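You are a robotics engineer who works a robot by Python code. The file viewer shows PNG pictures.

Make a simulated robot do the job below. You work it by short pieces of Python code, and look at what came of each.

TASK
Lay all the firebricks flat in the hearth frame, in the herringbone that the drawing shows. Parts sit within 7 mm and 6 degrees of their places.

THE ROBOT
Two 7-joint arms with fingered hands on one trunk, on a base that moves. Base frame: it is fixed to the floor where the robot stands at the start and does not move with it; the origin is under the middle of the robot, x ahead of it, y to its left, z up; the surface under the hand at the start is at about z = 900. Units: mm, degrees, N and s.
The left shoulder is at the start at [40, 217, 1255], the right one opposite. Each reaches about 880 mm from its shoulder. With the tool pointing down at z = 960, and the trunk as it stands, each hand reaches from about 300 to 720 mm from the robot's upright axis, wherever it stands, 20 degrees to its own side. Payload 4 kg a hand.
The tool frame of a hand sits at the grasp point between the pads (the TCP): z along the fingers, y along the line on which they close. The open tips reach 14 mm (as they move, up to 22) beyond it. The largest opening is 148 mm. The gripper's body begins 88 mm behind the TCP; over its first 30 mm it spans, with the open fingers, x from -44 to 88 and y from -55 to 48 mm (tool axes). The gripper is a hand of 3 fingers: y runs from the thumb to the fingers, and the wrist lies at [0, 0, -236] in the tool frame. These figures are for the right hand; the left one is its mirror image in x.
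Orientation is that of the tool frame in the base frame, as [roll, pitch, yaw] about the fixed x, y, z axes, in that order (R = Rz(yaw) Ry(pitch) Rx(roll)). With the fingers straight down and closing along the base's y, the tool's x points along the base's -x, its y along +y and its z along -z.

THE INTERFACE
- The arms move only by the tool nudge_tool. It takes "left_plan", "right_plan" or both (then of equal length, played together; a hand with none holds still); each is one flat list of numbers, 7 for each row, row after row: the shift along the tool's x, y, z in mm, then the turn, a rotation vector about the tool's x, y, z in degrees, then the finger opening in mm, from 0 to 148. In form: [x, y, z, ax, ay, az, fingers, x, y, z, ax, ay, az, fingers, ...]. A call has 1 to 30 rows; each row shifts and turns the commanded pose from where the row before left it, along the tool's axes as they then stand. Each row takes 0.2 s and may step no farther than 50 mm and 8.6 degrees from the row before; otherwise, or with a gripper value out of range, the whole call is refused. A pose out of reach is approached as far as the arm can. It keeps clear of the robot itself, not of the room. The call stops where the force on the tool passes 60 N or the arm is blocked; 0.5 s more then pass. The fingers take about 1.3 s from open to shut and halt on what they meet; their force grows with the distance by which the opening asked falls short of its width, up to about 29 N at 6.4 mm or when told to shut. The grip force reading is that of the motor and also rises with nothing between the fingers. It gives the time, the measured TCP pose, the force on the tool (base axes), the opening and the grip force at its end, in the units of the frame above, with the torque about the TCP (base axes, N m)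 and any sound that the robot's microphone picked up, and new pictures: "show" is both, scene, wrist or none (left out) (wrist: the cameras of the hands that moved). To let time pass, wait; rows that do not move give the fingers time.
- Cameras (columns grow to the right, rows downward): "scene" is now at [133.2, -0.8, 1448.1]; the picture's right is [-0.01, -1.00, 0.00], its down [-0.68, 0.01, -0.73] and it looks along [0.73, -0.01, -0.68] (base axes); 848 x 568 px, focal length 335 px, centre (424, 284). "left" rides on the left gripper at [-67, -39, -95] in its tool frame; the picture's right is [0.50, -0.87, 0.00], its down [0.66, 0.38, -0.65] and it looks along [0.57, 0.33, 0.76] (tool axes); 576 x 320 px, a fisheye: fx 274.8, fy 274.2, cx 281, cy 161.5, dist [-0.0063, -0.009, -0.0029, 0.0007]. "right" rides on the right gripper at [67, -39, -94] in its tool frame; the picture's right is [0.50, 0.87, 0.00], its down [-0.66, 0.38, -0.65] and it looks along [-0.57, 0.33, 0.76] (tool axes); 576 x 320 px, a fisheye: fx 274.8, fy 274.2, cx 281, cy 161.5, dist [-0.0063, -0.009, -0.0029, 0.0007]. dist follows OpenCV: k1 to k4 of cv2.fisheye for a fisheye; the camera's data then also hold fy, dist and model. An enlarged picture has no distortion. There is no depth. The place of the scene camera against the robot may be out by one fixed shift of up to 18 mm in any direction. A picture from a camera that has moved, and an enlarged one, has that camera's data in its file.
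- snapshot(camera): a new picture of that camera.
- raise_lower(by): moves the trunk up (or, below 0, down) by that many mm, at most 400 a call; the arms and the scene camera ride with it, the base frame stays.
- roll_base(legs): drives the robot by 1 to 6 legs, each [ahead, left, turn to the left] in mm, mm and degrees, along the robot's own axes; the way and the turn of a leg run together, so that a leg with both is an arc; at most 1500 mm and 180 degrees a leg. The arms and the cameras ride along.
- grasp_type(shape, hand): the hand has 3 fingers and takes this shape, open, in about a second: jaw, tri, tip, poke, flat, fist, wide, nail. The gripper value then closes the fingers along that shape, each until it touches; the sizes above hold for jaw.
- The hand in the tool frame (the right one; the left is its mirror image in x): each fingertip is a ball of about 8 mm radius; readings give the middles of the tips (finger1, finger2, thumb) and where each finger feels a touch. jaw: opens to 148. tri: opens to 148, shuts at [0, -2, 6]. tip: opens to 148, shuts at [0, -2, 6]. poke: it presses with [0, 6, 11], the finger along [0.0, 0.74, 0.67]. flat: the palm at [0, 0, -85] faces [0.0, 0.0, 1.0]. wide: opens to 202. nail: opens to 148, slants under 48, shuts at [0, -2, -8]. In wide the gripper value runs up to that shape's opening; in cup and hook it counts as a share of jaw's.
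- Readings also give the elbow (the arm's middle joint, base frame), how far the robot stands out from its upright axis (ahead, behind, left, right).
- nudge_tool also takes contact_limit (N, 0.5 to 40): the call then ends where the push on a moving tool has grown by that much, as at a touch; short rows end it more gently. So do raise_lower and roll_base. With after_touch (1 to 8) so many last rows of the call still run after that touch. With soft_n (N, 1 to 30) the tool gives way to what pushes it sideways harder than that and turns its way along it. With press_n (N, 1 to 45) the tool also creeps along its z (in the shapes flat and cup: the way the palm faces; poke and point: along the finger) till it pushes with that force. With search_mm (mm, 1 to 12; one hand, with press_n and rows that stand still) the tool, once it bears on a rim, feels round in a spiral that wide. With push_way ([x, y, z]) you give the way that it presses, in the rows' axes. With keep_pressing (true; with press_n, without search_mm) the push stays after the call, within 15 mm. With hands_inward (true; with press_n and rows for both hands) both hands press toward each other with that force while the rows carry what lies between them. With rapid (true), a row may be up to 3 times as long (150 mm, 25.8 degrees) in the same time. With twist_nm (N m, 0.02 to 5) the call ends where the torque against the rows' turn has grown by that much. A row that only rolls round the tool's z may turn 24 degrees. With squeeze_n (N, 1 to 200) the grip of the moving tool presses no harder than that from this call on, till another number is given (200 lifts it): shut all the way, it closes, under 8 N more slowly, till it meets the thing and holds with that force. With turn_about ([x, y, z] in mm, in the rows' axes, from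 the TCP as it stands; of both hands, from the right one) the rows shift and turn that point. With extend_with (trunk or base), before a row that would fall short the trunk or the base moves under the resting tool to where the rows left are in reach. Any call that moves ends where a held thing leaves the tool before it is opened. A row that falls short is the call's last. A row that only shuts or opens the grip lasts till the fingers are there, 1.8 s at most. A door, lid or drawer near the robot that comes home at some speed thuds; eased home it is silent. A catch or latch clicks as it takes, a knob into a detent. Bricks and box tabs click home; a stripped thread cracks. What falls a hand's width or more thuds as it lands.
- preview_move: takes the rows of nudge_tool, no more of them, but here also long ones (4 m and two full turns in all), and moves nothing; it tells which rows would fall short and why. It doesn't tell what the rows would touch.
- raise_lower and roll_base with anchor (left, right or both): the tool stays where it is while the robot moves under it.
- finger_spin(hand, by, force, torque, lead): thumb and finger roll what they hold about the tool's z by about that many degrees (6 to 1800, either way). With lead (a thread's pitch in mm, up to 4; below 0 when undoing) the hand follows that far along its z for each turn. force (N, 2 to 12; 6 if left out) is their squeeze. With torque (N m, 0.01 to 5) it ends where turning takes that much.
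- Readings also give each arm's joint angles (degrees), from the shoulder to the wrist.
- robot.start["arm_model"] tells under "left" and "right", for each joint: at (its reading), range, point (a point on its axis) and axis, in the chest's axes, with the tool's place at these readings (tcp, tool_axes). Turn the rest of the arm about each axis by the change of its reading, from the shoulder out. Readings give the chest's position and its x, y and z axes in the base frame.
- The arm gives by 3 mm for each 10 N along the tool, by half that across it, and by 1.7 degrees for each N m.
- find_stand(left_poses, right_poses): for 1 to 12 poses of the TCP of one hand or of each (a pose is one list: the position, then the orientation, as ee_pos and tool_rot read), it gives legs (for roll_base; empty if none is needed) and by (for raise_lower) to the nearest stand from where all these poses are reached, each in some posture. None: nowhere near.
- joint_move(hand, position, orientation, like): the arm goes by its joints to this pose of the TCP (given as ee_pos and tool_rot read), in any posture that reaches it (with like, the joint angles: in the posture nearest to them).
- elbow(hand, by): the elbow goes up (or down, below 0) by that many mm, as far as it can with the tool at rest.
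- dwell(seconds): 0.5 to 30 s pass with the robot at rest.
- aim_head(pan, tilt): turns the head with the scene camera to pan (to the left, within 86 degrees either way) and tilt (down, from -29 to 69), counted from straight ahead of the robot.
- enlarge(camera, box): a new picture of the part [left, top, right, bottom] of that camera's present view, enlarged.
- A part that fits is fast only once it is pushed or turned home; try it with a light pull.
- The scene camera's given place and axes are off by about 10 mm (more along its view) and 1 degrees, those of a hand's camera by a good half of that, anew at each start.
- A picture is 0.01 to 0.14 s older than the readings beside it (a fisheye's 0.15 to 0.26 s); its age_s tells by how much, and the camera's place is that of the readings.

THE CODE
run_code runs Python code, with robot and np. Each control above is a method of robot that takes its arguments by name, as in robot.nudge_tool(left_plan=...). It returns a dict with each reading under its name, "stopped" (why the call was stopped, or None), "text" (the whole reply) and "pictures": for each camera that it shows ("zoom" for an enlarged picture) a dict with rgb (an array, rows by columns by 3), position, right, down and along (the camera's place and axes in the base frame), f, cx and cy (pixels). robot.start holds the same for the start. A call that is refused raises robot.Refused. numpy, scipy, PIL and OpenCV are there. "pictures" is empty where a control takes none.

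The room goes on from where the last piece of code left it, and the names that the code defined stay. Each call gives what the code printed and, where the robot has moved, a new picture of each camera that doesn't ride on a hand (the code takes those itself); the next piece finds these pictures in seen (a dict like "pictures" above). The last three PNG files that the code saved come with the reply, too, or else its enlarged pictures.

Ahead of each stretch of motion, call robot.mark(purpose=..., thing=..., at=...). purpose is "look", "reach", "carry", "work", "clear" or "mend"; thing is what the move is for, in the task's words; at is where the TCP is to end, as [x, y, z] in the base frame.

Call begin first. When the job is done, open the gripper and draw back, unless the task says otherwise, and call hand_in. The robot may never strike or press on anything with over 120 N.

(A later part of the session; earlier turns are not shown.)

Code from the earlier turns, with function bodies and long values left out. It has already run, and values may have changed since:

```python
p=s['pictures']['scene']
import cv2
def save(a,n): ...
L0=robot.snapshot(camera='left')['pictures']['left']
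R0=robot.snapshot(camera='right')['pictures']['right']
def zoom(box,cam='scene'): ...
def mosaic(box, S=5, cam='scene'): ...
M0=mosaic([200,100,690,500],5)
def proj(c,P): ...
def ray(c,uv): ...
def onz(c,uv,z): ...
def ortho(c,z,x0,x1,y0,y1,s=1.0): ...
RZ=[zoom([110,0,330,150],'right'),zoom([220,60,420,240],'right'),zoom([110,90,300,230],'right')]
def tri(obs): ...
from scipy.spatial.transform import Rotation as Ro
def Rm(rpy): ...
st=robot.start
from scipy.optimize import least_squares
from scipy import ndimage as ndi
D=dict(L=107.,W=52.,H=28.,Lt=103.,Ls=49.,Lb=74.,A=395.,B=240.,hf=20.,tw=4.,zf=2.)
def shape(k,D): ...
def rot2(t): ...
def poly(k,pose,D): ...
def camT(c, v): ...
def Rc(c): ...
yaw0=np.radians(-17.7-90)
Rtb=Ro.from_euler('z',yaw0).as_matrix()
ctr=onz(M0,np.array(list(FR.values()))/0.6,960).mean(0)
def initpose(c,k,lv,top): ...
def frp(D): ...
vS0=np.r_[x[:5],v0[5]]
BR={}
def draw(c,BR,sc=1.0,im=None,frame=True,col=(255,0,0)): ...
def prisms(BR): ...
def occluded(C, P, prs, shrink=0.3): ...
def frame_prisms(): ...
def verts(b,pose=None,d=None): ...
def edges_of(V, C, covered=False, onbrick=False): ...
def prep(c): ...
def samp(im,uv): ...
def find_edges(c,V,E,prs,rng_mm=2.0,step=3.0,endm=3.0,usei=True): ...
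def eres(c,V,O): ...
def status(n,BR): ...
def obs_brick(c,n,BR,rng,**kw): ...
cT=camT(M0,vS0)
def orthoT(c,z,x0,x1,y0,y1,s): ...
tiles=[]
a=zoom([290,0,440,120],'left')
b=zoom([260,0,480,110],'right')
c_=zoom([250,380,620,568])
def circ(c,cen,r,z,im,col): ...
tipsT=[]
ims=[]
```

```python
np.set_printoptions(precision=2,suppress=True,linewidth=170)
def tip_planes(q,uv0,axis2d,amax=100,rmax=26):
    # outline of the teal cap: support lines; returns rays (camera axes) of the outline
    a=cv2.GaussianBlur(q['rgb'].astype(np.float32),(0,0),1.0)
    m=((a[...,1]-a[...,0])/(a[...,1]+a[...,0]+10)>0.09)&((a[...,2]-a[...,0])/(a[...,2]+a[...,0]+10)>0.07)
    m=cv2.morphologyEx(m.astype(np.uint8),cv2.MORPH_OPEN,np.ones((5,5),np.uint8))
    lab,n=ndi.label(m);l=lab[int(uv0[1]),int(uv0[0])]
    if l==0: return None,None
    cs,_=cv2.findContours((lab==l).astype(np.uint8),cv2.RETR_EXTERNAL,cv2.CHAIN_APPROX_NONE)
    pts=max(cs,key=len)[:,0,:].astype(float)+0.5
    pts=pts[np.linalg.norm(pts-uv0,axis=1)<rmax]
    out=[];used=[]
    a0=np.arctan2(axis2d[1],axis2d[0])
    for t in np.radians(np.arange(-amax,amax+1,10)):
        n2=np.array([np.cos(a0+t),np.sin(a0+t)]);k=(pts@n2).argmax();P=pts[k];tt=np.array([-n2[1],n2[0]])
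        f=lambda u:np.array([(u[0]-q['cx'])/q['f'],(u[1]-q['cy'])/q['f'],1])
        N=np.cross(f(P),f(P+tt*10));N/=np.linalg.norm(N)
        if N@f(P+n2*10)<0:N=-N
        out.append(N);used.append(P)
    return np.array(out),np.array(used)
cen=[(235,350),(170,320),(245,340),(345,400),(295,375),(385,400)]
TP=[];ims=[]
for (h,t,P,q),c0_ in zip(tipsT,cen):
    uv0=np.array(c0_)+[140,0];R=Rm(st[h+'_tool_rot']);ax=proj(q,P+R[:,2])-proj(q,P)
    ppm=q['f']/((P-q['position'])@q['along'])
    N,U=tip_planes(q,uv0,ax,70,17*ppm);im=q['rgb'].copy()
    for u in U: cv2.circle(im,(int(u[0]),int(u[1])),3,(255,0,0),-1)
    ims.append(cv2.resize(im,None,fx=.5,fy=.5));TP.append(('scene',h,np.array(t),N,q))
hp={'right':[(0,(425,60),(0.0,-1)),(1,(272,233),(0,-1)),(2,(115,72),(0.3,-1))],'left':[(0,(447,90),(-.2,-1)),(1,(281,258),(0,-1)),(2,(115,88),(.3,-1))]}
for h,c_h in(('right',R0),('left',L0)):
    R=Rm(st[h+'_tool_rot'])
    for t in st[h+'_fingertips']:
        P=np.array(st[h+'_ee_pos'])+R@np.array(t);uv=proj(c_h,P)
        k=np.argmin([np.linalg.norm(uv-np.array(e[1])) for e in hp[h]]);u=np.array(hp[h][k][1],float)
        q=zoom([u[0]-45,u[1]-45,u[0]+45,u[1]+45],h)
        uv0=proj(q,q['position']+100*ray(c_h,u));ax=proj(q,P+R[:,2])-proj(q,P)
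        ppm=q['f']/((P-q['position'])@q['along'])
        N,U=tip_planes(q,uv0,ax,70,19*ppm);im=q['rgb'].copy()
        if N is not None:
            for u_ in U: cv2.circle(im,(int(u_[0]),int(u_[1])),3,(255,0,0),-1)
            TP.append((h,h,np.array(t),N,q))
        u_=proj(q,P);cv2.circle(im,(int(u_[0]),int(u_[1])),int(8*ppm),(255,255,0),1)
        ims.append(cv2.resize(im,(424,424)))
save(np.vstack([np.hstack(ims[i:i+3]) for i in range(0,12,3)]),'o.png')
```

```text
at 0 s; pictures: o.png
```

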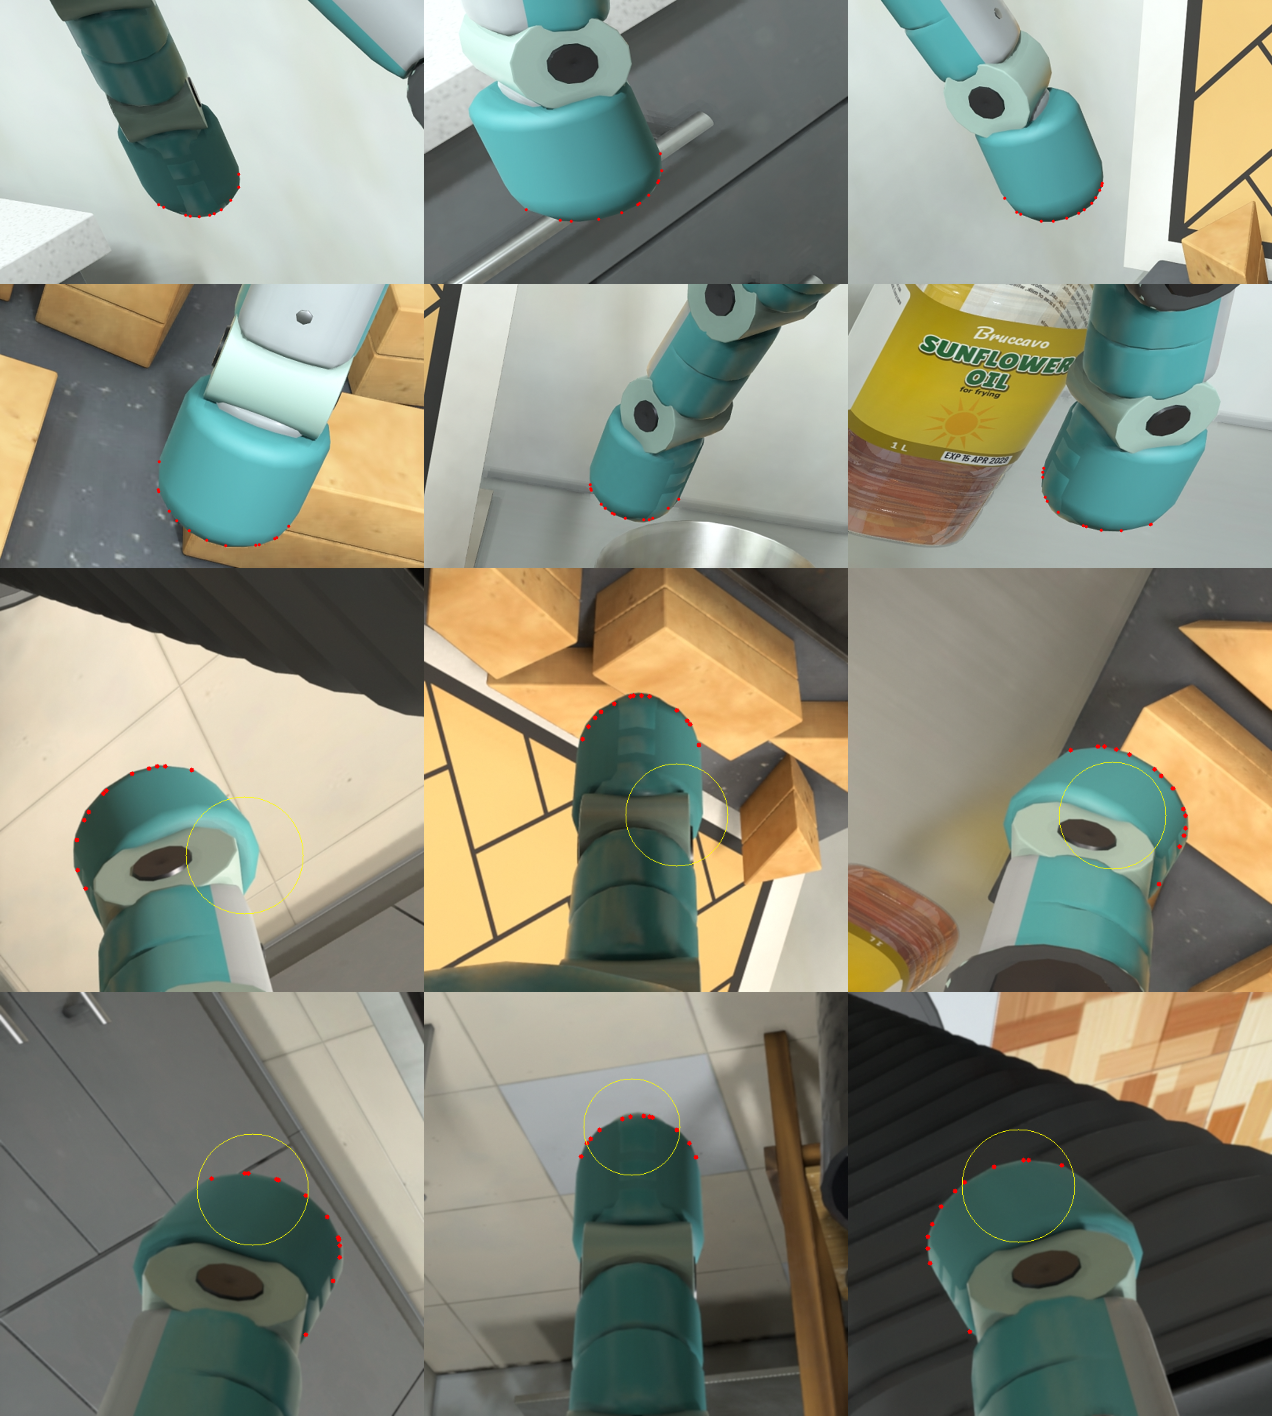

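```python
# frame edge model (outer top outline, bevelled) -> fit frame pose and re-centre the table frame
def fit_cam(cs,v,BR,rngs=(4,2,1.2),verbose=True):
    # cs: list of pictures that share one camera pose
    v=v.copy()
    for rng in rngs:
        OB=[]
        for c in cs:
            prep(c);cc=camT(c,v)
            for n in BR: 
                o=obs_brick(cc,n,BR,rng)
                if len(o): OB.append((c,verts(BR[n]),o))
        def res(x):
            return np.concatenate([eres(camT(c,x),V,o) for c,V,o in OB])
        s=least_squares(res,v,loss='soft_l1',f_scale=0.2,x_scale='jac');v=s.x
        if verbose: print(len(s.fun),np.median(np.abs(s.fun)).round(3),v[3:])
    return v
# init for right cam from picks
Pt=[];U=[]
for n,vi,i,b in [('G',2,0,(370,215)),('G',1,0,(230,71)),('G',0,0,(362,71)),('T4',0,0,(275,281)),('T4',3,0,(129,154)),('T5',1,0,(328,460)),('T5',0,0,(284,418)),('T1',0,1,(287,536)),('T3u',1,1,(16,425)),('S4u',1,1,(171,153)),('F2u',1,2,(66,246))]:
    Pt.append(verts(BR[n])[vi]);U.append((i,b))
vR=np.r_[Ro.from_matrix(Rtb.T@Rc(R0)).as_rotvec(),Rtb.T@(R0['position']-ctr)]
s=least_squares(lambda x:np.concatenate([proj(camT(RZ[i],x),P)-b for P,(i,b) in zip(Pt,U)]),vR,loss='soft_l1',x_scale='jac');print(s.fun.round(0))
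vR0=fit_cam(RZ,s.x,BR)
def capres(x,corr):
    a,b,c_,a2,b2,cr=x;r=[]
    for cam,h,t,N,q in TP:
        Rq,pq=corr[cam](q)
        R=Rm(st[h+'_tool_rot']);er=np.r_[t[:2],0]/np.linalg.norm(t[:2]);ez=np.array([0,0,1.]);et=np.cross(ez,er)
        C=np.array(st[h+'_ee_pos'])+R@(t+er*cr+ez*(8-c_))
        n=(N@Rq.T);nt=n@R@et;nr=n@R@er;nz=n@R@ez
        r.append(n@(C-pq)+np.sqrt((a*nt)**2+(b*nr)**2+(c_*nz)**2)+np.sqrt((a2*nt)**2+(b2*nr)**2+1e-9))
    return np.concatenate(r)
def mk(v): return lambda q:(Rc(q)@Ro.from_rotvec(v[:3]).as_matrix(),q['position']+Rc(q)@v[3:])
def res(x):
    cs={'scene':mk(x[0:6]),'right':mk(x[6:12]),'left':mk(x[12:18])}
    r=[capres(x[18:24],cs)/0.5]
    Rz=Ro.from_euler('z',x[24]).as_matrix();t=x[25:28];sc=x[28]
    for cam,q,v in(('scene',M0,vS0),('right',R0,vR0)):
        Rq,pq=cs[cam](q)
        r.append(Ro.from_matrix(Rq.T@Rz@Ro.from_rotvec(v[:3]).as_matrix()).as_rotvec()/0.002)
        r.append((Rz@v[3:]*sc+t-pq)/1.0)
    r+= [x[0:3]/0.015,x[3:6]/12,x[6:9]/0.008,x[9:12]/5,x[12:15]/0.008,x[15:18]/5,(x[18:24]-[6,6,6,5,3,0])/3]
    return np.concatenate(r)
x0=np.r_[np.zeros(18),6,6,6,5,3,0,yaw0,ctr,1]
s=least_squares(res,x0,loss='soft_l1',x_scale='jac');x=s.x
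cov=np.linalg.inv(s.jac.T@s.jac);sd=np.sqrt(np.diag(cov))
for i,n in enumerate(('scene','right','left')): print(n,np.degrees(x[6*i:6*i+3]),x[6*i+3:6*i+6],sd[6*i+3:6*i+6])
print('cap',x[18:24]);print('yaw',np.degrees(x[24]),'t',x[25:28],sd[25:28],'scale',x[28],sd[28]);print(np.median(np.abs(s.fun)),s.fun[-36:-24])
CAL0=x.copy()
```

```text
[  2.  -0.   0.  -0.  -4.   1.  -1.  -0.   0.  -1.   1.   0.   1.   1.  -2.   1.   6. -64.  -1.   0.   0.   1.]
2467 0.121 [ 396.18 -168.19  423.13]
2487 0.123 [ 396.13 -168.23  423.12]
2490 0.124 [ 396.13 -168.22  423.12]
scene [ 0.3  -0.68 -0.7 ] [-1.28 12.01  9.65] [0.5  0.68 0.45]
right [-0.39  0.45  0.81] [  5.23   4.78 -13.32] [0.36 0.56 0.58]
left [ 0.93 -0.17  0.52] [ 0.25 -5.41 -3.88] [1.3  0.58 0.57]
cap [6.76 6.07 9.17 3.61 4.26 1.63]
yaw -106.72756444382503 t [540.79 132.49 953.84] [2.27 1.75 2.98] scale 0.9435729581599387 0.005941331494463637
0.25720053676862253 [-0.95 -1.25  1.29  0.22 -0.03  0.54  1.42  0.2   0.14 -0.22  0.03 -0.54]
at 0 s; pictures: none, as the robot has not moved
```

```python
SC=0.941
for k in D: D[k]=float(D[k])*SC
D.update(L=98.0,W=48.0,H=25.0,Lt=96.6,Ls=46.6,Lb=67.3,hf=17.5,tw=4.0,zf=4.0,A=361.6,B=220.2)
# recentre on frame (rough), small turn
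ctr_old=np.array([(-184.8+193-186.5+192.3)/4,(105.6+104-121-122.6)/4]);ctr_old=vS0[3:5]+(ctr_old-vS0[3:5])*489.6/492;ang=np.arctan2(-1.6,378.3)
def recentre(c2,ang,sc=1.0,vs=()):
    Rz=rot2(-ang)
    for b in BR.values():
        b['pose']=np.r_[Rz@(b['pose'][:2]-c2)*sc,b['pose'][2]-ang]
        if b.get('lv') is not None: b['z']=b['lv']*D['H']
    return [np.r_[(Ro.from_euler('z',-ang)*Ro.from_rotvec(v[:3])).as_rotvec(),Rz@(v[3:5]-c2)*sc,v[5]*sc] for v in vs]
vS0,vR0=recentre(ctr_old,ang,SC,(vS0,vR0))
yawT=CAL0[24]+ang;tT=CAL0[25:28]+Ro.from_euler('z',CAL0[24]).apply(np.r_[ctr_old*SC,0])+[0,0,1]
def T2B(P): return Ro.from_euler('z',yawT).apply(np.asarray(P,float))+tT
def B2T(P): return Ro.from_euler('z',-yawT).apply(np.asarray(P,float)-tT)
print(np.degrees(yawT),tT,B2T([4.2,0.2,0]))
for n,b in BR.items():
    if not n.endswith('l'): print(n,poly(b['k'],b['pose'],D).mean(0))
def down(yaw): return Rm([180,0,yaw])
def row_between(p0,R0_,p1,R1,g):
    return list(R0_.T@(np.array(p1)-p0))+list(np.degrees(Ro.from_matrix(R0_.T@R1).as_rotvec()))+[g]
p0=np.array(st['right_ee_pos']);Rr=Rm(st['right_tool_rot'])
for tgt in([300,-290,985],[280,-280,985],[260,-270,985],[240,-260,985],[280,-200,985],[260,-100,985],[300,-290,1050],[260,-270,1050],[660,-217,1010],[675,-217,1010],[560,120,1010]):
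    r=robot.preview_move(right_plan=[float(v) for v in row_between(p0,Rr,tgt,Rr,100)])
    print(tgt,round(np.hypot(tgt[0]-40,tgt[1]+217)),r['text'][:330].replace('\n',' | '))
```

```text
-106.96989249194257 [530.24 131.   954.84] [ 278.64 -464.95 -954.84]
F1u [ 24.72 155.6 ]
T1 [-111.3   151.71]
T3u [134.41 184.56]
T2 [ 23.69 222.89]
S1u [-120.27  221.32]
S2u [224.14 219.72]
S3u [251.73 176.93]
F2u [330.82 192.11]
F3u [435.31 198.42]
F4u [404.43  72.78]
T4 [402.62  -5.38]
T5 [273.37  67.88]
S4u [255.73 -55.52]
G [395.39 -72.58]
[300, -290, 985] 270 every row is in reach | right fingertips at the last pose, as now bent (base frame): [[228.0, -249.0, 980.0], [370.0, -249.0, 980.0], [299.0, -372.0, 980.0]]
[280, -280, 985] 248 right hand would fall short: row 1 (row 1: joint 4 at its end (1 is at the shoulder); short by 99.0 mm and 0.0 degrees; the last pose is in reach with the trunk moved by -150.0 mm; with extend_with the robot looks for a place from which the rows are in reach) | right fingertips at the last pose, as now bent (base frame): [[208.0, 
[260, -270, 985] 226 right hand would fall short: row 1 (row 1: joint 4 at its end (1 is at the shoulder); short by 127.0 mm and 0.0 degrees; the last pose is in reach with the trunk moved by -200.0 mm; with extend_with the robot looks for a place from which the rows are in reach) | right fingertips at the last pose, as now bent (base frame): [[188.0,
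[240, -260, 985] 205 right hand would fall short: row 1 (row 1: joint 4 at its end (1 is at the shoulder); short by 144.0 mm and 0.0 degrees; the last pose is in reach with the trunk moved by -250.0 mm; with extend_with the robot looks for a place from which the rows are in reach) | right fingertips at the last pose, as now bent (base frame): [[168.0,
[280, -200, 985] 241 right hand would fall short: row 1 (row 1: joint 4 at its end (1 is at the shoulder); short by 87.0 mm and 0.0 degrees; the last pose is in reach with the trunk moved by -200.0 mm; with extend_with the robot looks for a place from which the rows are in reach) | right fingertips at the last pose, as now bent (base frame): [[208.0, 
[260, -100, 985] 249 right hand would fall short: row 1 (row 1: joint 4 at its end (1 is at the shoulder); short by 79.0 mm and 0.0 degrees; the last pose is in reach with the trunk moved by -150.0 mm; with extend_with the robot looks for a place from which the rows are in reach) | right fingertips at the last pose, as now bent (base frame): [[188.0, 
[300, -290, 1050] 270 every row is in reach | right fingertips at the last pose, as now bent (base frame): [[228.0, -249.0, 1045.0], [370.0, -249.0, 1045.0], [299.0, -372.0, 1045.0]]
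[260, -270, 1050] 226 right hand would fall short: row 1 (row 1: joint 4 at its end (1 is at the shoulder); short by 85.0 mm and 0.0 degrees; the last pose is in reach with the trunk moved by -150.0 mm; with extend_with the robot looks for a place from which the rows are in reach) | right fingertips at the last pose, as now bent (base frame): [[188.0, 
[660, -217, 1010] 620 every row is in reach | right fingertips at the last pose, as now bent (base frame): [[588.0, -176.0, 1005.0], [730.0, -176.0, 1005.0], [659.0, -299.0, 1005.0]]
[675, -217, 1010] 635 every row is in reach | right fingertips at the last pose, as now bent (base frame): [[603.0, -176.0, 1005.0], [745.0, -176.0, 1005.0], [674.0, -299.0, 1005.0]]
[560, 120, 1010] 620 every row is in reach | right fingertips at the last pose, as now bent (base frame): [[488.0, 161.0, 1005.0], [630.0, 161.0, 1005.0], [559.0, 38.0, 1005.0]]
at 0 s; pictures: scene
```

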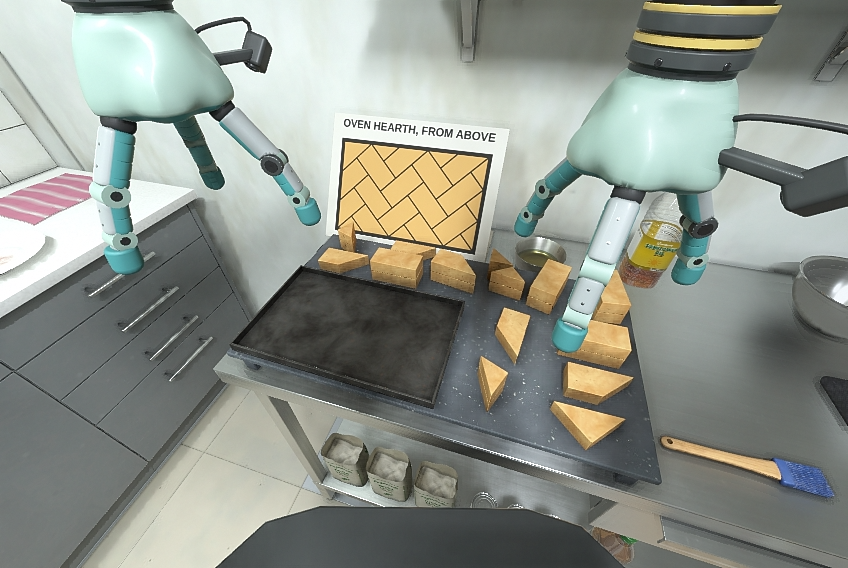

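```python
print('bin',onz(L0,[[345,186],[328,192],[362,190]],0), 'counter foot',onz(L0,[[130,65],[190,160],[228,220]],0))
mv=Ro.from_euler('z',yawT).apply([-50-278.6,-430+464.95,0]);print(mv)
o=ortho(L0,0,-1200,900,-400,1300,0.4).copy()
for cx_,cy_,col in((4,0,(0,255,0)),(4+mv[0],mv[1],(255,0,0))):
    cv2.circle(o,(int((1300-cy_)*.4),int((900-cx_)*.4)),int(276*.4),col,1)
save(o,'o.png')
```

```text
bin [[ -984.89   458.25     0.  ]
 [ -979.     592.43     0.  ]
 [-1095.28   359.59    -0.  ]] counter foot [[ 512.27 1125.73    0.  ]
 [-227.47 1272.63    0.  ]
 [-887.33 1449.84    0.  ]]
[129.34 304.09   0.  ]
at 0 s; pictures: o.png
```

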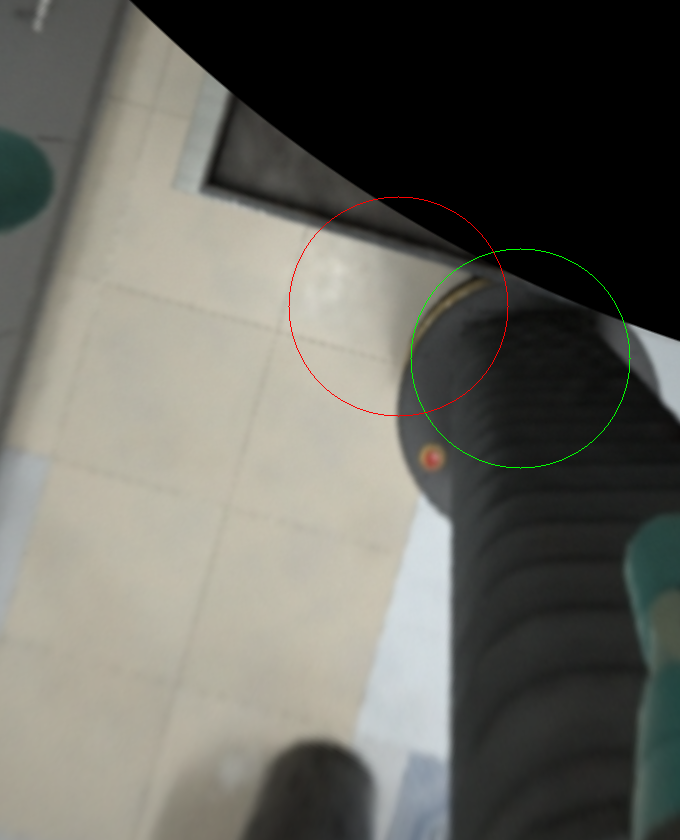

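```python
def brief(r,h='right'):
    print('t',r['time_s'],'stop',r['stopped'],'pos',r[h+'_ee_pos'],'rot',r[h+'_tool_rot'],'F',r[h+'_force'],'w',r[h+'_gripper_width'],'gf',r[h+'_gripper_force'])
robot.mark(purpose='reach',thing='firebricks and hearth frame',at=[484,160,1246])
r=robot.roll_base(legs=[[128,304,0]])
print(r['text'])
r1=r
```

```text
time_s: 2.3
left_ee_pos: [533.3, 495.7, 1270.4]
left_tool_rot: [179.9, -0.1, -179.9]
left_force: [-0.2, 0.7, 0.9]
left_torque: [0.0, 0.01, 0.01]
left_gripper_width: 148.1
left_gripper_force: 0.0
left_shape: jaw
left_fingertips: [[-70.9, 41.3, 6.3], [71.1, 41.4, 5.9], [0.0, -81.7, 5.9]]
left_joint angles: [127.0, 40.8, -93.0, 105.5, -103.1, 128.4, -68.4]
left_elbow: [399.7, 738.7, 1433.5]
right_ee_pos: [479.0, 155.8, 1248.3]
right_tool_rot: [179.7, -0.1, -179.8]
right_force: [-0.3, -0.7, -0.8]
right_torque: [0.01, 0.02, -0.02]
right_gripper_width: 147.8
right_gripper_force: 0.1
right_shape: jaw
right_fingertips: [[70.4, 41.5, 6.1], [-71.2, 41.2, 5.7], [0.1, -81.8, 6.4]]
right_joint angles: [111.7, 35.2, -70.2, 117.7, -110.9, 138.9, 127.9]
right_elbow: [455.3, -99.5, 1382.3]
trunk travel left (down, up): [-425.0, 81.0]
robot x, y, heading: [123.2, 304.3, 0.2]
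stands out: [502.0, 276.0, 495.0, 479.0]
chest position: [130.5, 298.8, 1253.5]
chest axes: [[1.0, 0.0039, -0.0032], [-0.0039, 1.0, 0.0022], [0.0032, -0.0022, 1.0]]
head pan, tilt: [-0.6, 42.8]
at 2 s; pictures: scene
```

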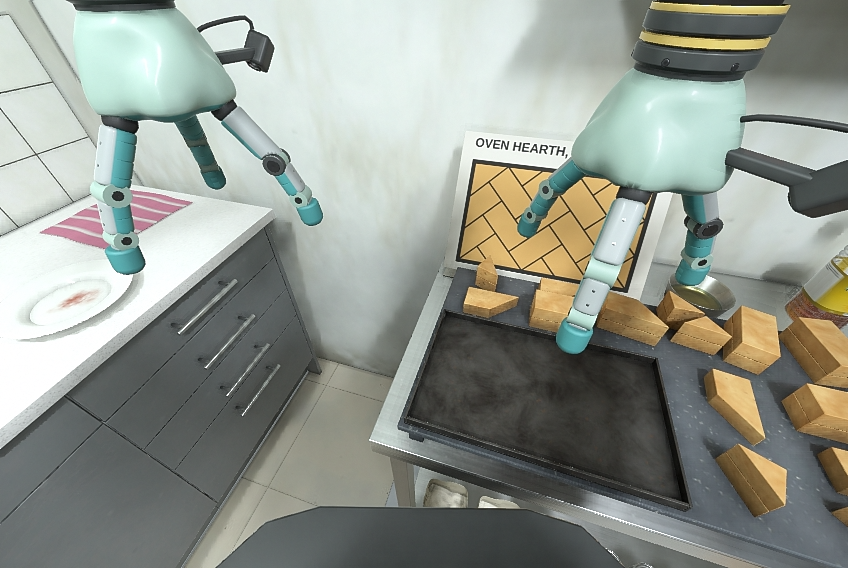

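```python
M1=mosaic([380,240,848,540],5)
def given_to_T(q,corr=None):
    Rq,pq=(Rc(q),q['position']) if corr is None else mk(corr)(q)
    return np.r_[Ro.from_matrix(Ro.from_euler('z',-yawT).as_matrix()@Rq).as_rotvec(),B2T(pq)]
v=given_to_T(M1,CAL0[0:6]);print(v[3:])
vS1=fit_cam([M1],v,BR,(8,5,3,1.5,1))
print('shift T',np.linalg.norm(vS1[3:]-vS0[3:]),vS1[3:]-vS0[3:],'given',Ro.from_euler('z',-yawT).apply(M1['position']-M0['position']),np.degrees((Ro.from_rotvec(vS1[:3])*Ro.from_rotvec(vS0[:3]).inv()).as_rotvec()))
save(draw(camT(M1,vS1),BR,0.75),'o.png')
R1=robot.snapshot(camera='right')['pictures']['right']
save(cv2.resize(R1['rgb'],None,fx=2,fy=2,interpolation=cv2.INTER_CUBIC),'r.png')
```

```text
[ -82.11 -311.39  477.99]
1147 0.128 [ -87.52 -308.62  478.09]
1192 0.125 [ -87.44 -308.68  477.99]
1204 0.125 [ -87.44 -308.68  478.02]
1213 0.125 [ -87.39 -308.69  478.01]
1182 0.133 [ -86.56 -309.2   478.27]
shift T 328.50888976222495 [-326.91   32.36    0.15] given [-323.12   31.36    0.1 ] [ 0.05 -0.04  0.21]
at 2 s; pictures: o.png, r.png
```

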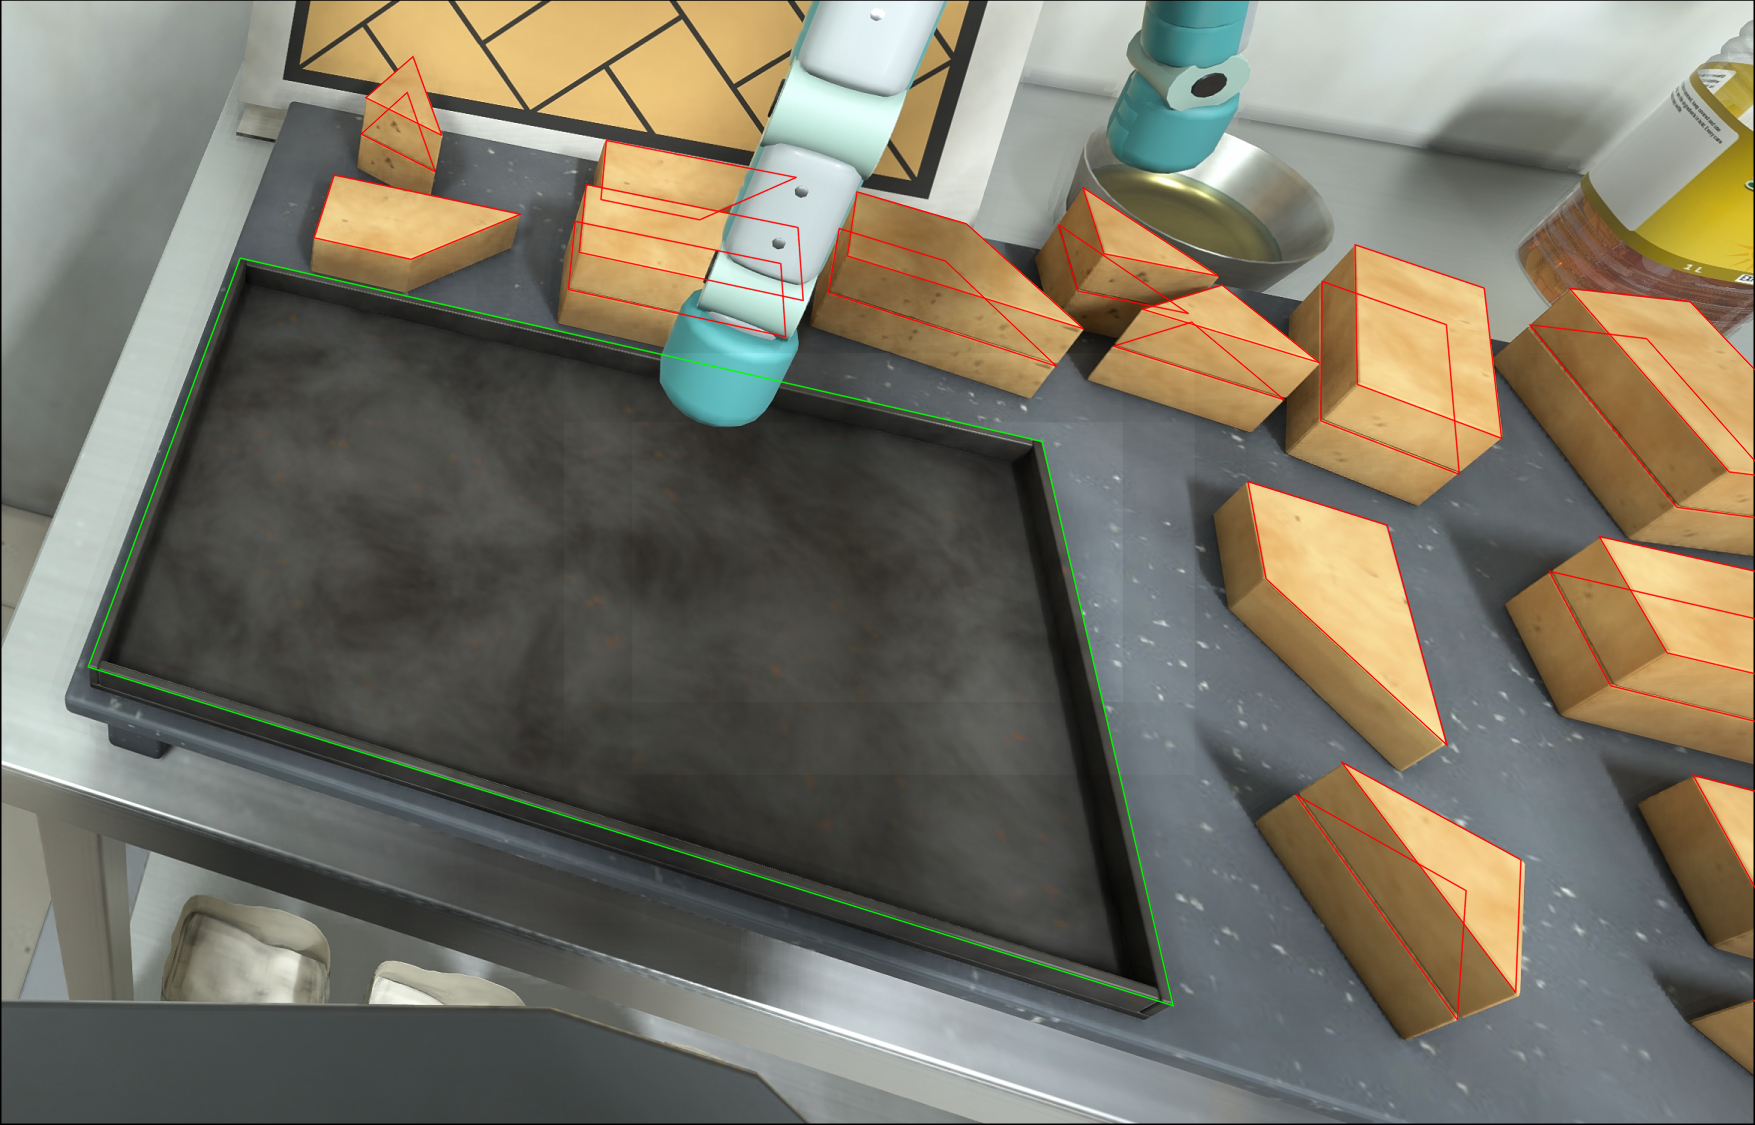

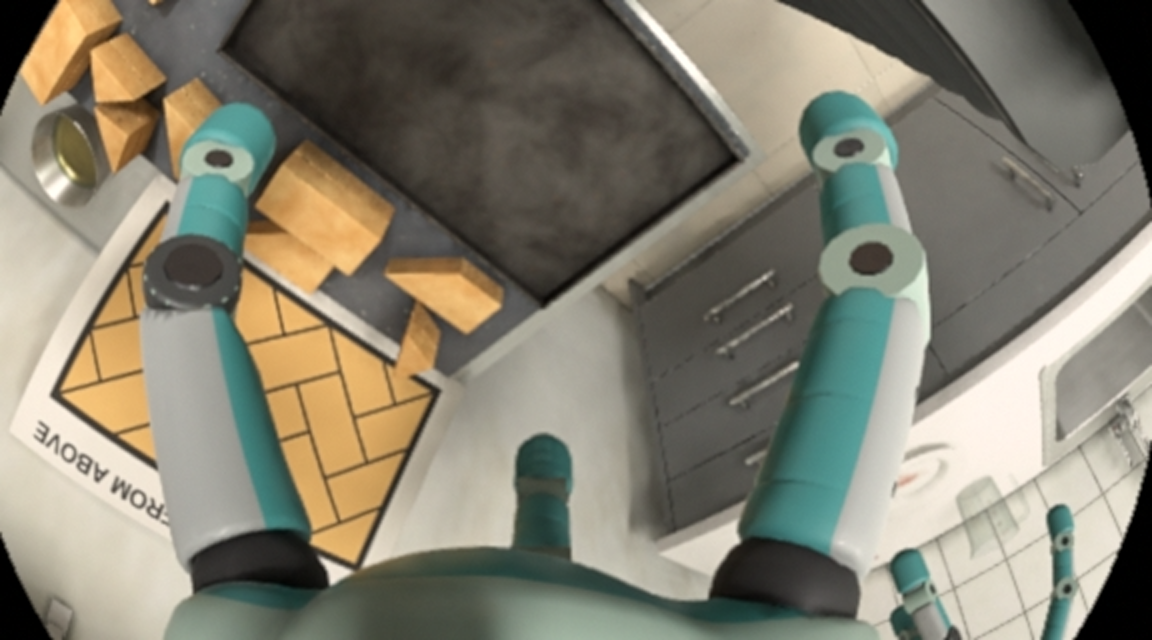

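```python
RZ1=[zoom([10,0,150,110],'right'),zoom([110,0,300,130],'right'),zoom([130,70,290,210],'right'),zoom([250,0,400,170],'right')]
robot.mark(purpose='look',thing='hearth frame and firebricks',at=r1['right_ee_pos'])
r=robot.aim_head(pan=-20,tilt=57)
print(r['text']);q=r['pictures']['scene'];print({k:v for k,v in q.items() if k!='rgb'})
r2=r
```

```text
time_s: 3.5
left_ee_pos: [533.7, 498.6, 1270.1]
left_tool_rot: [-179.9, -0.1, -179.7]
left_force: [0.2, 0.3, 0.1]
left_torque: [-0.03, -0.01, 0.06]
left_gripper_width: 148.1
left_gripper_force: 0.1
left_shape: jaw
left_fingertips: [[-70.9, 41.3, 6.3], [71.1, 41.4, 5.9], [0.0, -81.7, 5.9]]
left_joint angles: [126.9, 40.9, -93.0, 105.5, -103.1, 128.4, -68.4]
left_elbow: [400.5, 738.4, 1431.6]
right_ee_pos: [481.0, 160.3, 1245.1]
right_tool_rot: [180.0, -0.2, -179.8]
right_force: [0.0, -0.4, 0.6]
right_torque: [0.0, 0.0, 0.02]
right_gripper_width: 147.8
right_gripper_force: 0.1
right_shape: jaw
right_fingertips: [[70.4, 41.5, 6.1], [-71.2, 41.2, 5.7], [0.1, -81.8, 6.4]]
right_joint angles: [111.7, 35.2, -70.2, 117.7, -110.9, 138.9, 127.9]
right_elbow: [455.3, -99.5, 1382.3]
trunk travel left (down, up): [-425.0, 81.0]
robot x, y, heading: [123.2, 304.4, 0.2]
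stands out: [503.0, 276.0, 499.0, 475.0]
chest position: [130.0, 302.6, 1253.5]
chest axes: [[1.0, 0.004, -0.0042], [-0.004, 1.0, -0.0003], [0.0042, 0.0003, 1.0]]
head pan, tilt: [-20.0, 57.0]
{'position': array([ 234.3,  273.6, 1423.9]), 'right': array([-0.34, -0.94,  0.  ]), 'down': array([-0.79,  0.28, -0.54]), 'along': array([ 0.51, -0.18, -0.84]), 'f': 334.6, 'cx': 424.0, 'cy': 284.0, 'age_s': 0.113}
at 4 s; pictures: scene, 066_zoom.png, 067_zoom.png, 068_zoom.png
```

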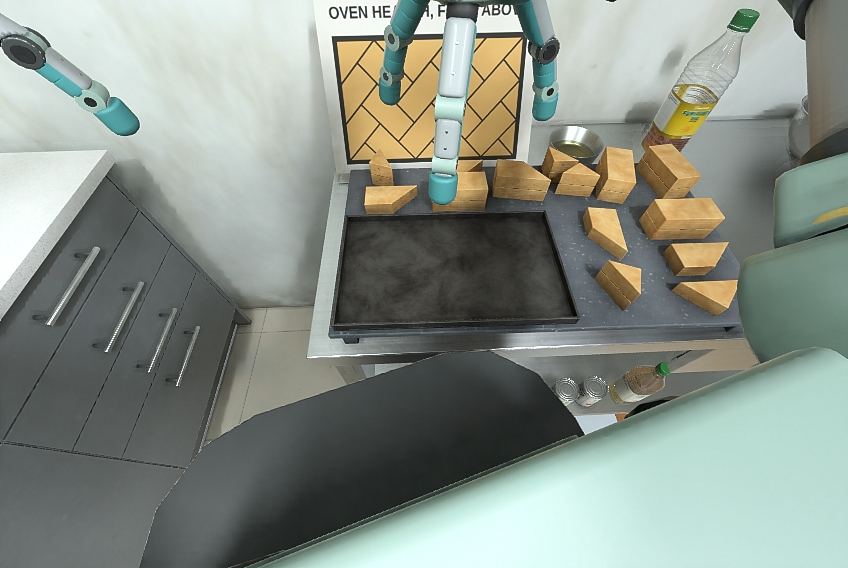

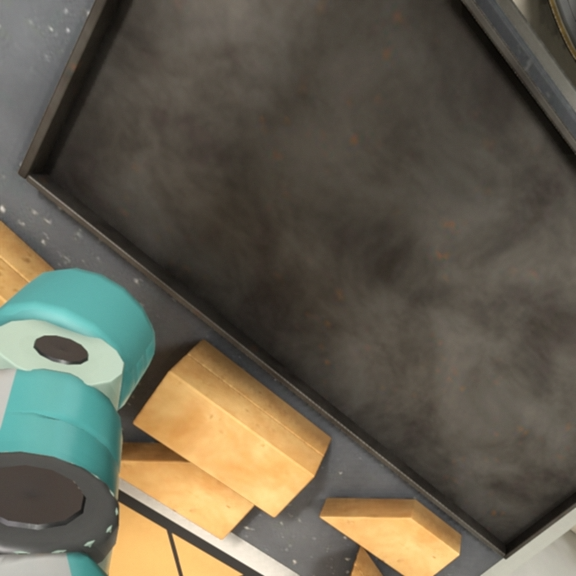

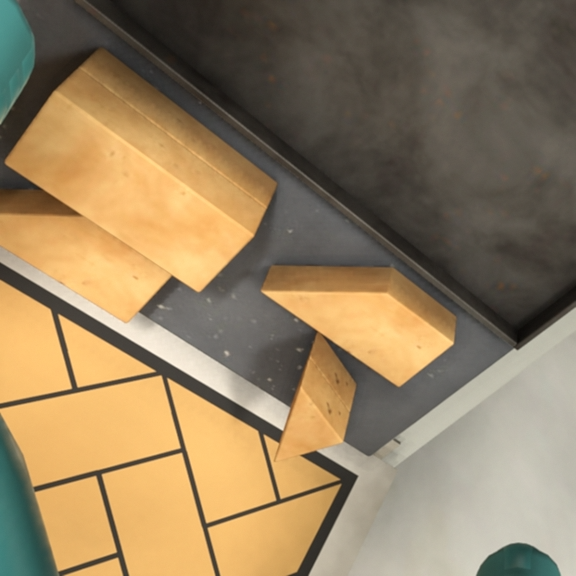

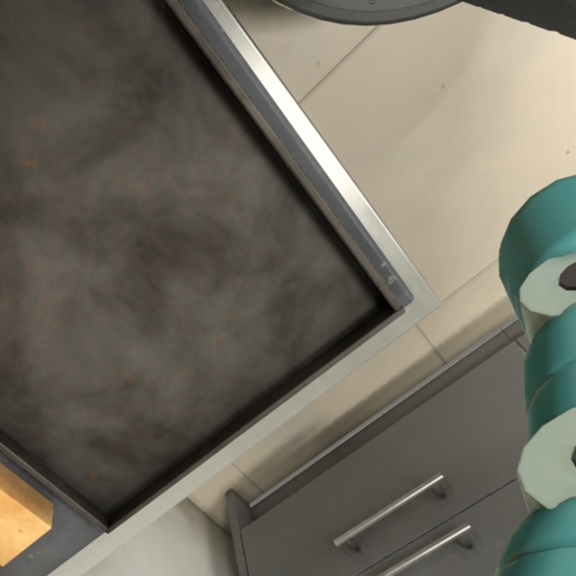

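```python
M2=mosaic([315,125,750,345],6)
vS2=fit_cam([M2],given_to_T(M2,CAL0[0:6]),BR,(8,5,3,1.5,1));print(given_to_T(M2,CAL0[0:6])[3:])
vR1=fit_cam(RZ1,given_to_T(RZ1[0],CAL0[6:12]),BR,(6,4,2,1.2));print(given_to_T(RZ1[0],CAL0[6:12])[3:])
views=[([M0],vS0),([M2],vS2),(RZ,vR0)]
bn=list(BR);dk=['L','W','H','Lt','Ls','Lb']
from scipy.sparse import lil_matrix
for rng in(1.5,1.0):
    OBS=[]
    for vi,(cs,v) in enumerate(views):
        for c in cs:
            prep(c)
            for i,n in enumerate(bn):
                o=obs_brick(camT(c,v),n,BR,rng)
                if len(o): OBS.append((vi,c,i,o))
    nv=len(views);x0=np.r_[np.concatenate([v for _,v in views]),[D[k] for k in dk],np.concatenate([BR[n]['pose'] for n in bn])];o0=6*nv+6
    def res(x):
        d=dict(D);d.update(zip(dk,x[6*nv:o0]));Vs=[verts(BR[n],x[o0+3*i:o0+3+3*i],d) for i,n in enumerate(bn)]
        r=[eres(camT(c,x[6*vi:6*vi+6]),Vs[i],o) for vi,c,i,o in OBS]
        for i,n in enumerate(bn):
            if n.endswith('u'): r.append((x[o0+3*i:o0+3+3*i]-x[o0-3+3*i:o0+3*i])*[.3,.3,15])
        r.append((x[3:6]-x0[3:6])*10);r.append([(Ro.from_rotvec(x[:3])*Ro.from_rotvec(x0[:3]).inv()).as_rotvec()[2]*5000])
        return np.concatenate(r)
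    sol=least_squares(res,x0,loss='soft_l1',f_scale=0.2,x_scale='jac',max_nfev=15);x=sol.x
    views=[(cs,x[6*i:6*i+6].copy()) for i,(cs,v) in enumerate(views)];D.update(zip(dk,map(float,x[6*nv:o0])))
    for i,n in enumerate(bn): BR[n]['pose']=x[o0+3*i:o0+3+3*i].copy();BR[n]['z']=BR[n]['lv']*D['H']
    print(len(sol.fun),np.median(np.abs(sol.fun)),{k:round(float(v),2) for k,v in D.items()})
vS0,vS2,vR0=[v for _,v in views];print(vS0[3:],vS2[3:],vR0[3:])
for n in bn: print(n,BR[n]['pose'][:2],round(np.degrees(BR[n]['pose'][2]),1),end=' | ')
def wallprof(c,side,a0,a1,z):
    s=np.arange(-10,14,0.05);al=np.linspace(a0,a1,80);S,A=np.meshgrid(s,al)
    X,Y={'L':(-176.8-S,A),'R':(176.8+S,A),'F':(A,-106.1-S),'B':(A,106.1+S)}[side]
    return s,samp(c['rgb'].astype(np.float32).mean(2),proj(c,np.stack([X,Y,np.full_like(X,z)],-1))).mean(0)
def plotwalls(cams,z):
    rows=[]
    for side in'LRFB':
        row=[]
        for a0,a1 in([(-95,-45),(-25,25),(45,95)] if side in'LR' else[(-165,-115),(-25,25),(115,165)]):
            im=np.full((260,500,3),255,np.uint8)
            for g in range(-10,14):
                cv2.line(im,(10+(g+10)*20,0),(10+(g+10)*20,240),(120,120,120) if g in(0,4) else(225,225,225),1)
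                if g%2==0: cv2.putText(im,str(g),(3+(g+10)*20,255),0,0.4,(0,0,0))
            for c,col in zip(cams,[(255,0,0),(0,0,255),(0,160,0)]):
                s,pv=wallprof(c,side,a0,a1,z);cv2.polylines(im,[np.c_[10+(s+10)*20,240-np.clip(pv,0,160)*1.5].astype(np.int32)],False,col,1,cv2.LINE_AA)
            cv2.putText(im,f'{side} {a0}..{a1}',(20,15),0,0.5,(0,0,0));row.append(im)
        rows.append(np.hstack(row))
    return np.vstack(rows)
save(plotwalls([camT(M0,vS0),camT(M2,vS2)],17.5),'o.png')
```

```text
1468 0.13 [ -52.86 -325.37  454.65]
1499 0.13 [ -52.88 -325.33  454.65]
1498 0.13 [ -52.84 -325.37  454.63]
1498 0.129 [ -52.84 -325.37  454.62]
1495 0.125 [ -52.82 -325.39  454.61]
[ -51.5  -329.49  454.44]
1568 0.17 [  41.56 -113.36  399.76]
1594 0.172 [  41.53 -113.38  399.72]
1603 0.157 [  41.71 -113.23  399.96]
1604 0.155 [  41.72 -113.23  399.95]
[  47.82 -114.89  399.29]
5398 0.09262286133481817 {'L': 98.46, 'W': 48.3, 'H': 25.27, 'Lt': 97.04, 'Ls': 47.07, 'Lb': 67.62, 'A': 361.6, 'B': 220.2, 'hf': 17.5, 'tw': 4.0, 'zf': 4.0}
5462 0.09470054434489203 {'L': 98.49, 'W': 48.3, 'H': 25.26, 'Lt': 97.06, 'Ls': 47.09, 'Lb': 67.63, 'A': 361.6, 'B': 220.2, 'hf': 17.5, 'tw': 4.0, 'zf': 4.0}
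[ 240.35 -341.56  478.12] [ -53.28 -324.96  455.09] [ 368.7  -146.82  398.77]
F1l [ 24.35 158.4 ] -0.0 | F1u [ 24.42 158.35] -0.1 | T1 [-148.72  179.51] 179.9 | T3l [ 94.43 170.05] -9.4 | T3u [ 94.46 170.02] -9.4 | T2 [-13.54 251.11] -180.0 | S1l [-141.58  216.05] -22.3 | S1u [-141.47  216.23] -22.7 | S2l [208.58 207.34] -0.2 | S2u [208.86 207.51] 0.0 | S3l [255.59 201.9 ] -144.5 | S3u [255.76 201.87] -144.6 | F2l [331.4  195.69] 73.3 | F2u [331.3  195.65] 73.4 | F3l [436.17 201.8 ] 97.7 | F3u [436.21 201.84] 98.0 | F4l [404.75  75.35] 0.1 | F4u [404.77  75.42] 0.0 | T4 [366.7   21.36] 180.0 | T5 [302.31 104.01] 82.3 | S4l [276.19 -45.48] 157.7 | S4u [276.19 -45.4 ] 157.6 | G [ 396.31 -101.89] 46.1 |
at 4 s; pictures: o.png
```

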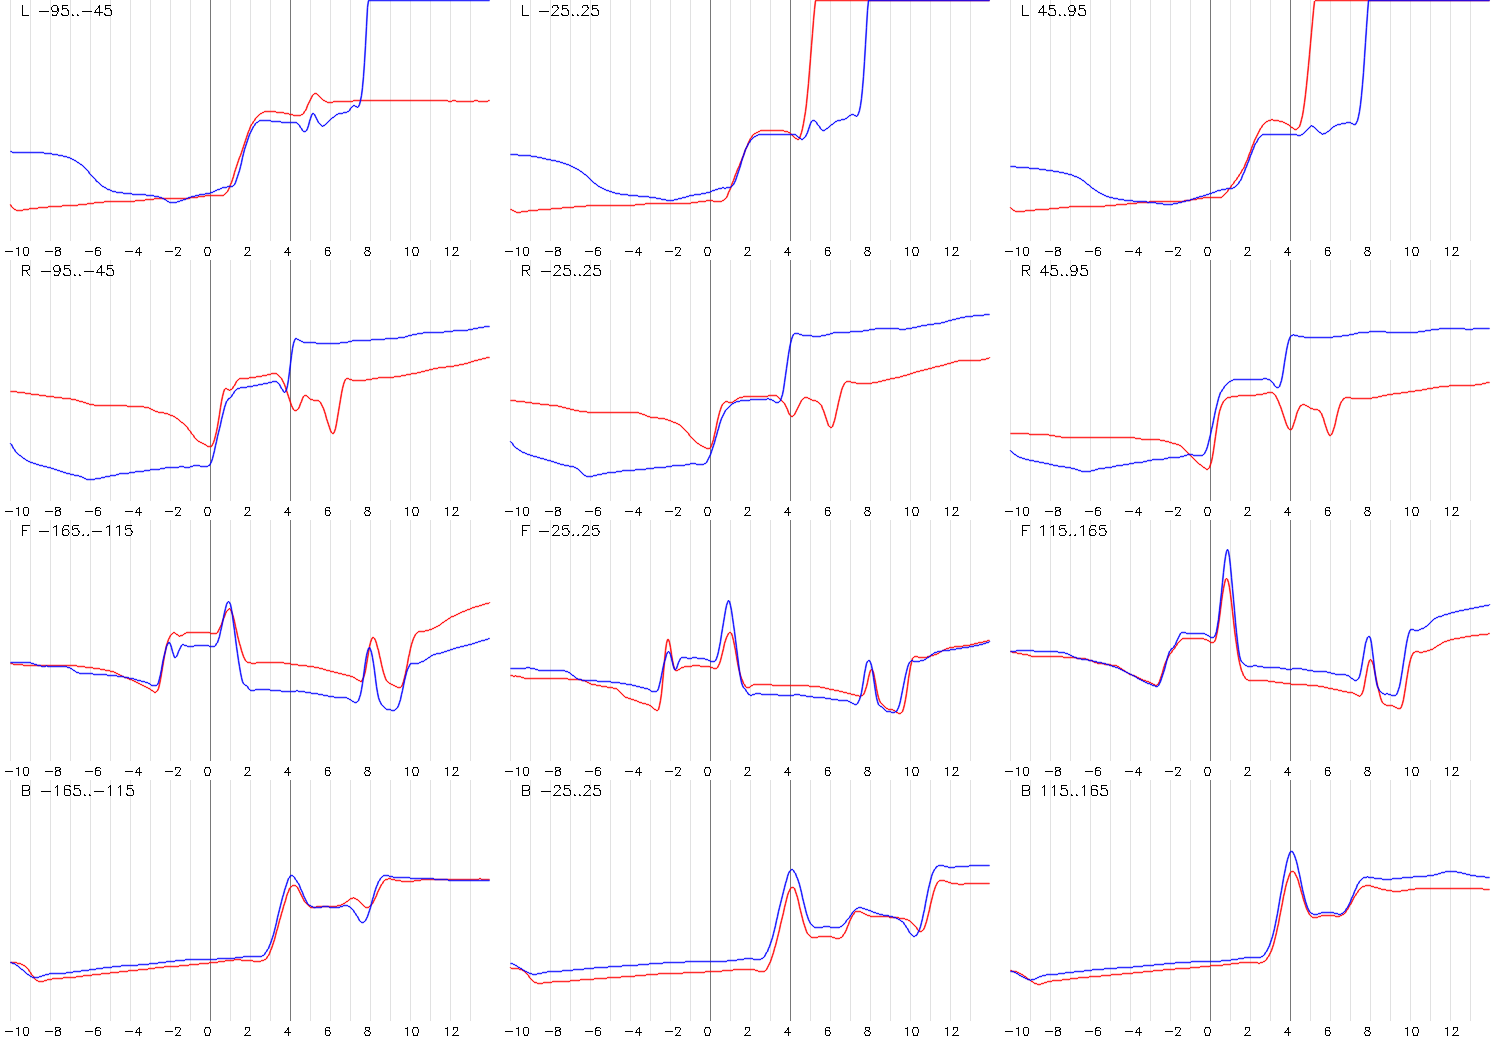

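```python
k_=0.996
for k in('L','W','H','Lt','Ls','Lb'): D[k]*=k_
D.update(A=353.55+8,B=212.13+8,hf=17.5,zf=4.0,tw=4.0)
vS0,vS2,vR0=recentre(np.array([-0.55,3.0]),0.0,k_,(vS0,vS2,vR0))
tT=T2B([-0.55,3.0,0])
print(D)
U=50/np.sqrt(2)
def hand_pics(boxes=None):
    boxes=boxes or [[130,0,290,160],[270,0,430,160],[130,130,290,290],[270,130,430,290]]
    return [zoom(b,'right') for b in boxes]
RZ2=hand_pics([[10,0,150,110],[110,0,300,130],[130,70,290,210]])
vR2=fit_cam(RZ2,given_to_T(RZ2[0],CAL0[6:12]),BR,(6,4,2,1.2));print(given_to_T(RZ2[0],CAL0[6:12])[3:])
def tool(r): return np.array(r['right_ee_pos'],float),Rm(r['right_tool_rot'])
def T4x4(R,p): T=np.eye(4);T[:3,:3]=R;T[:3,3]=p;return T
def v2T(v): return T4x4(Ro.from_rotvec(v[:3]).as_matrix(),v[3:6])
def T2v(T): return np.r_[Ro.from_matrix(T[:3,:3]).as_rotvec(),T[:3,3]]
inv=np.linalg.inv
def toolT(r): p_,R_=tool(r);return T4x4(R_,p_)
Rq,pq=mk(CAL0[6:12])(R0);XC=inv(toolT(st))@T4x4(Rq,pq)   # camera in tool
print(XC)
for r_,v in((st,vR0),(r2,vR2)):
    TB=toolT(r_)@XC@inv(v2T(v));print(TB[:3,3],Ro.from_matrix(TB[:3,:3]).as_euler('xyz',degrees=True))
print(tT,np.degrees(yawT))
HE=[(toolT(st),vR0,0),(toolT(r2),vR2,1)]
```

```text
{'L': 98.09247566927796, 'W': 48.10485458773902, 'H': 25.16306430301046, 'Lt': 96.67465399378565, 'Ls': 46.90256575009846, 'Lb': 67.35847735230337, 'A': 361.55, 'B': 220.13, 'hf': 17.5, 'tw': 4.0, 'zf': 4.0}
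1526 0.132 [  41.69 -114.62  398.38]
1555 0.118 [  41.51 -114.82  398.04]
1582 0.119 [  41.49 -114.82  398.03]
1584 0.118 [  41.49 -114.81  398.04]
[  45.41 -116.88  400.1 ]
[[   0.5    -0.66   -0.57   73.31]
 [   0.87    0.36    0.34  -36.24]
 [  -0.02   -0.66    0.75 -107.  ]
 [   0.      0.      0.      1.  ]]
[530.5  130.14 957.2 ] [  -0.17    0.18 -106.93]
[529.95 131.81 954.29] [  -0.08    0.21 -106.83]
[533.27 130.65 954.84] -106.96989249194257
at 4 s; pictures: 083_zoom.png, 084_zoom.png, 085_zoom.png
```

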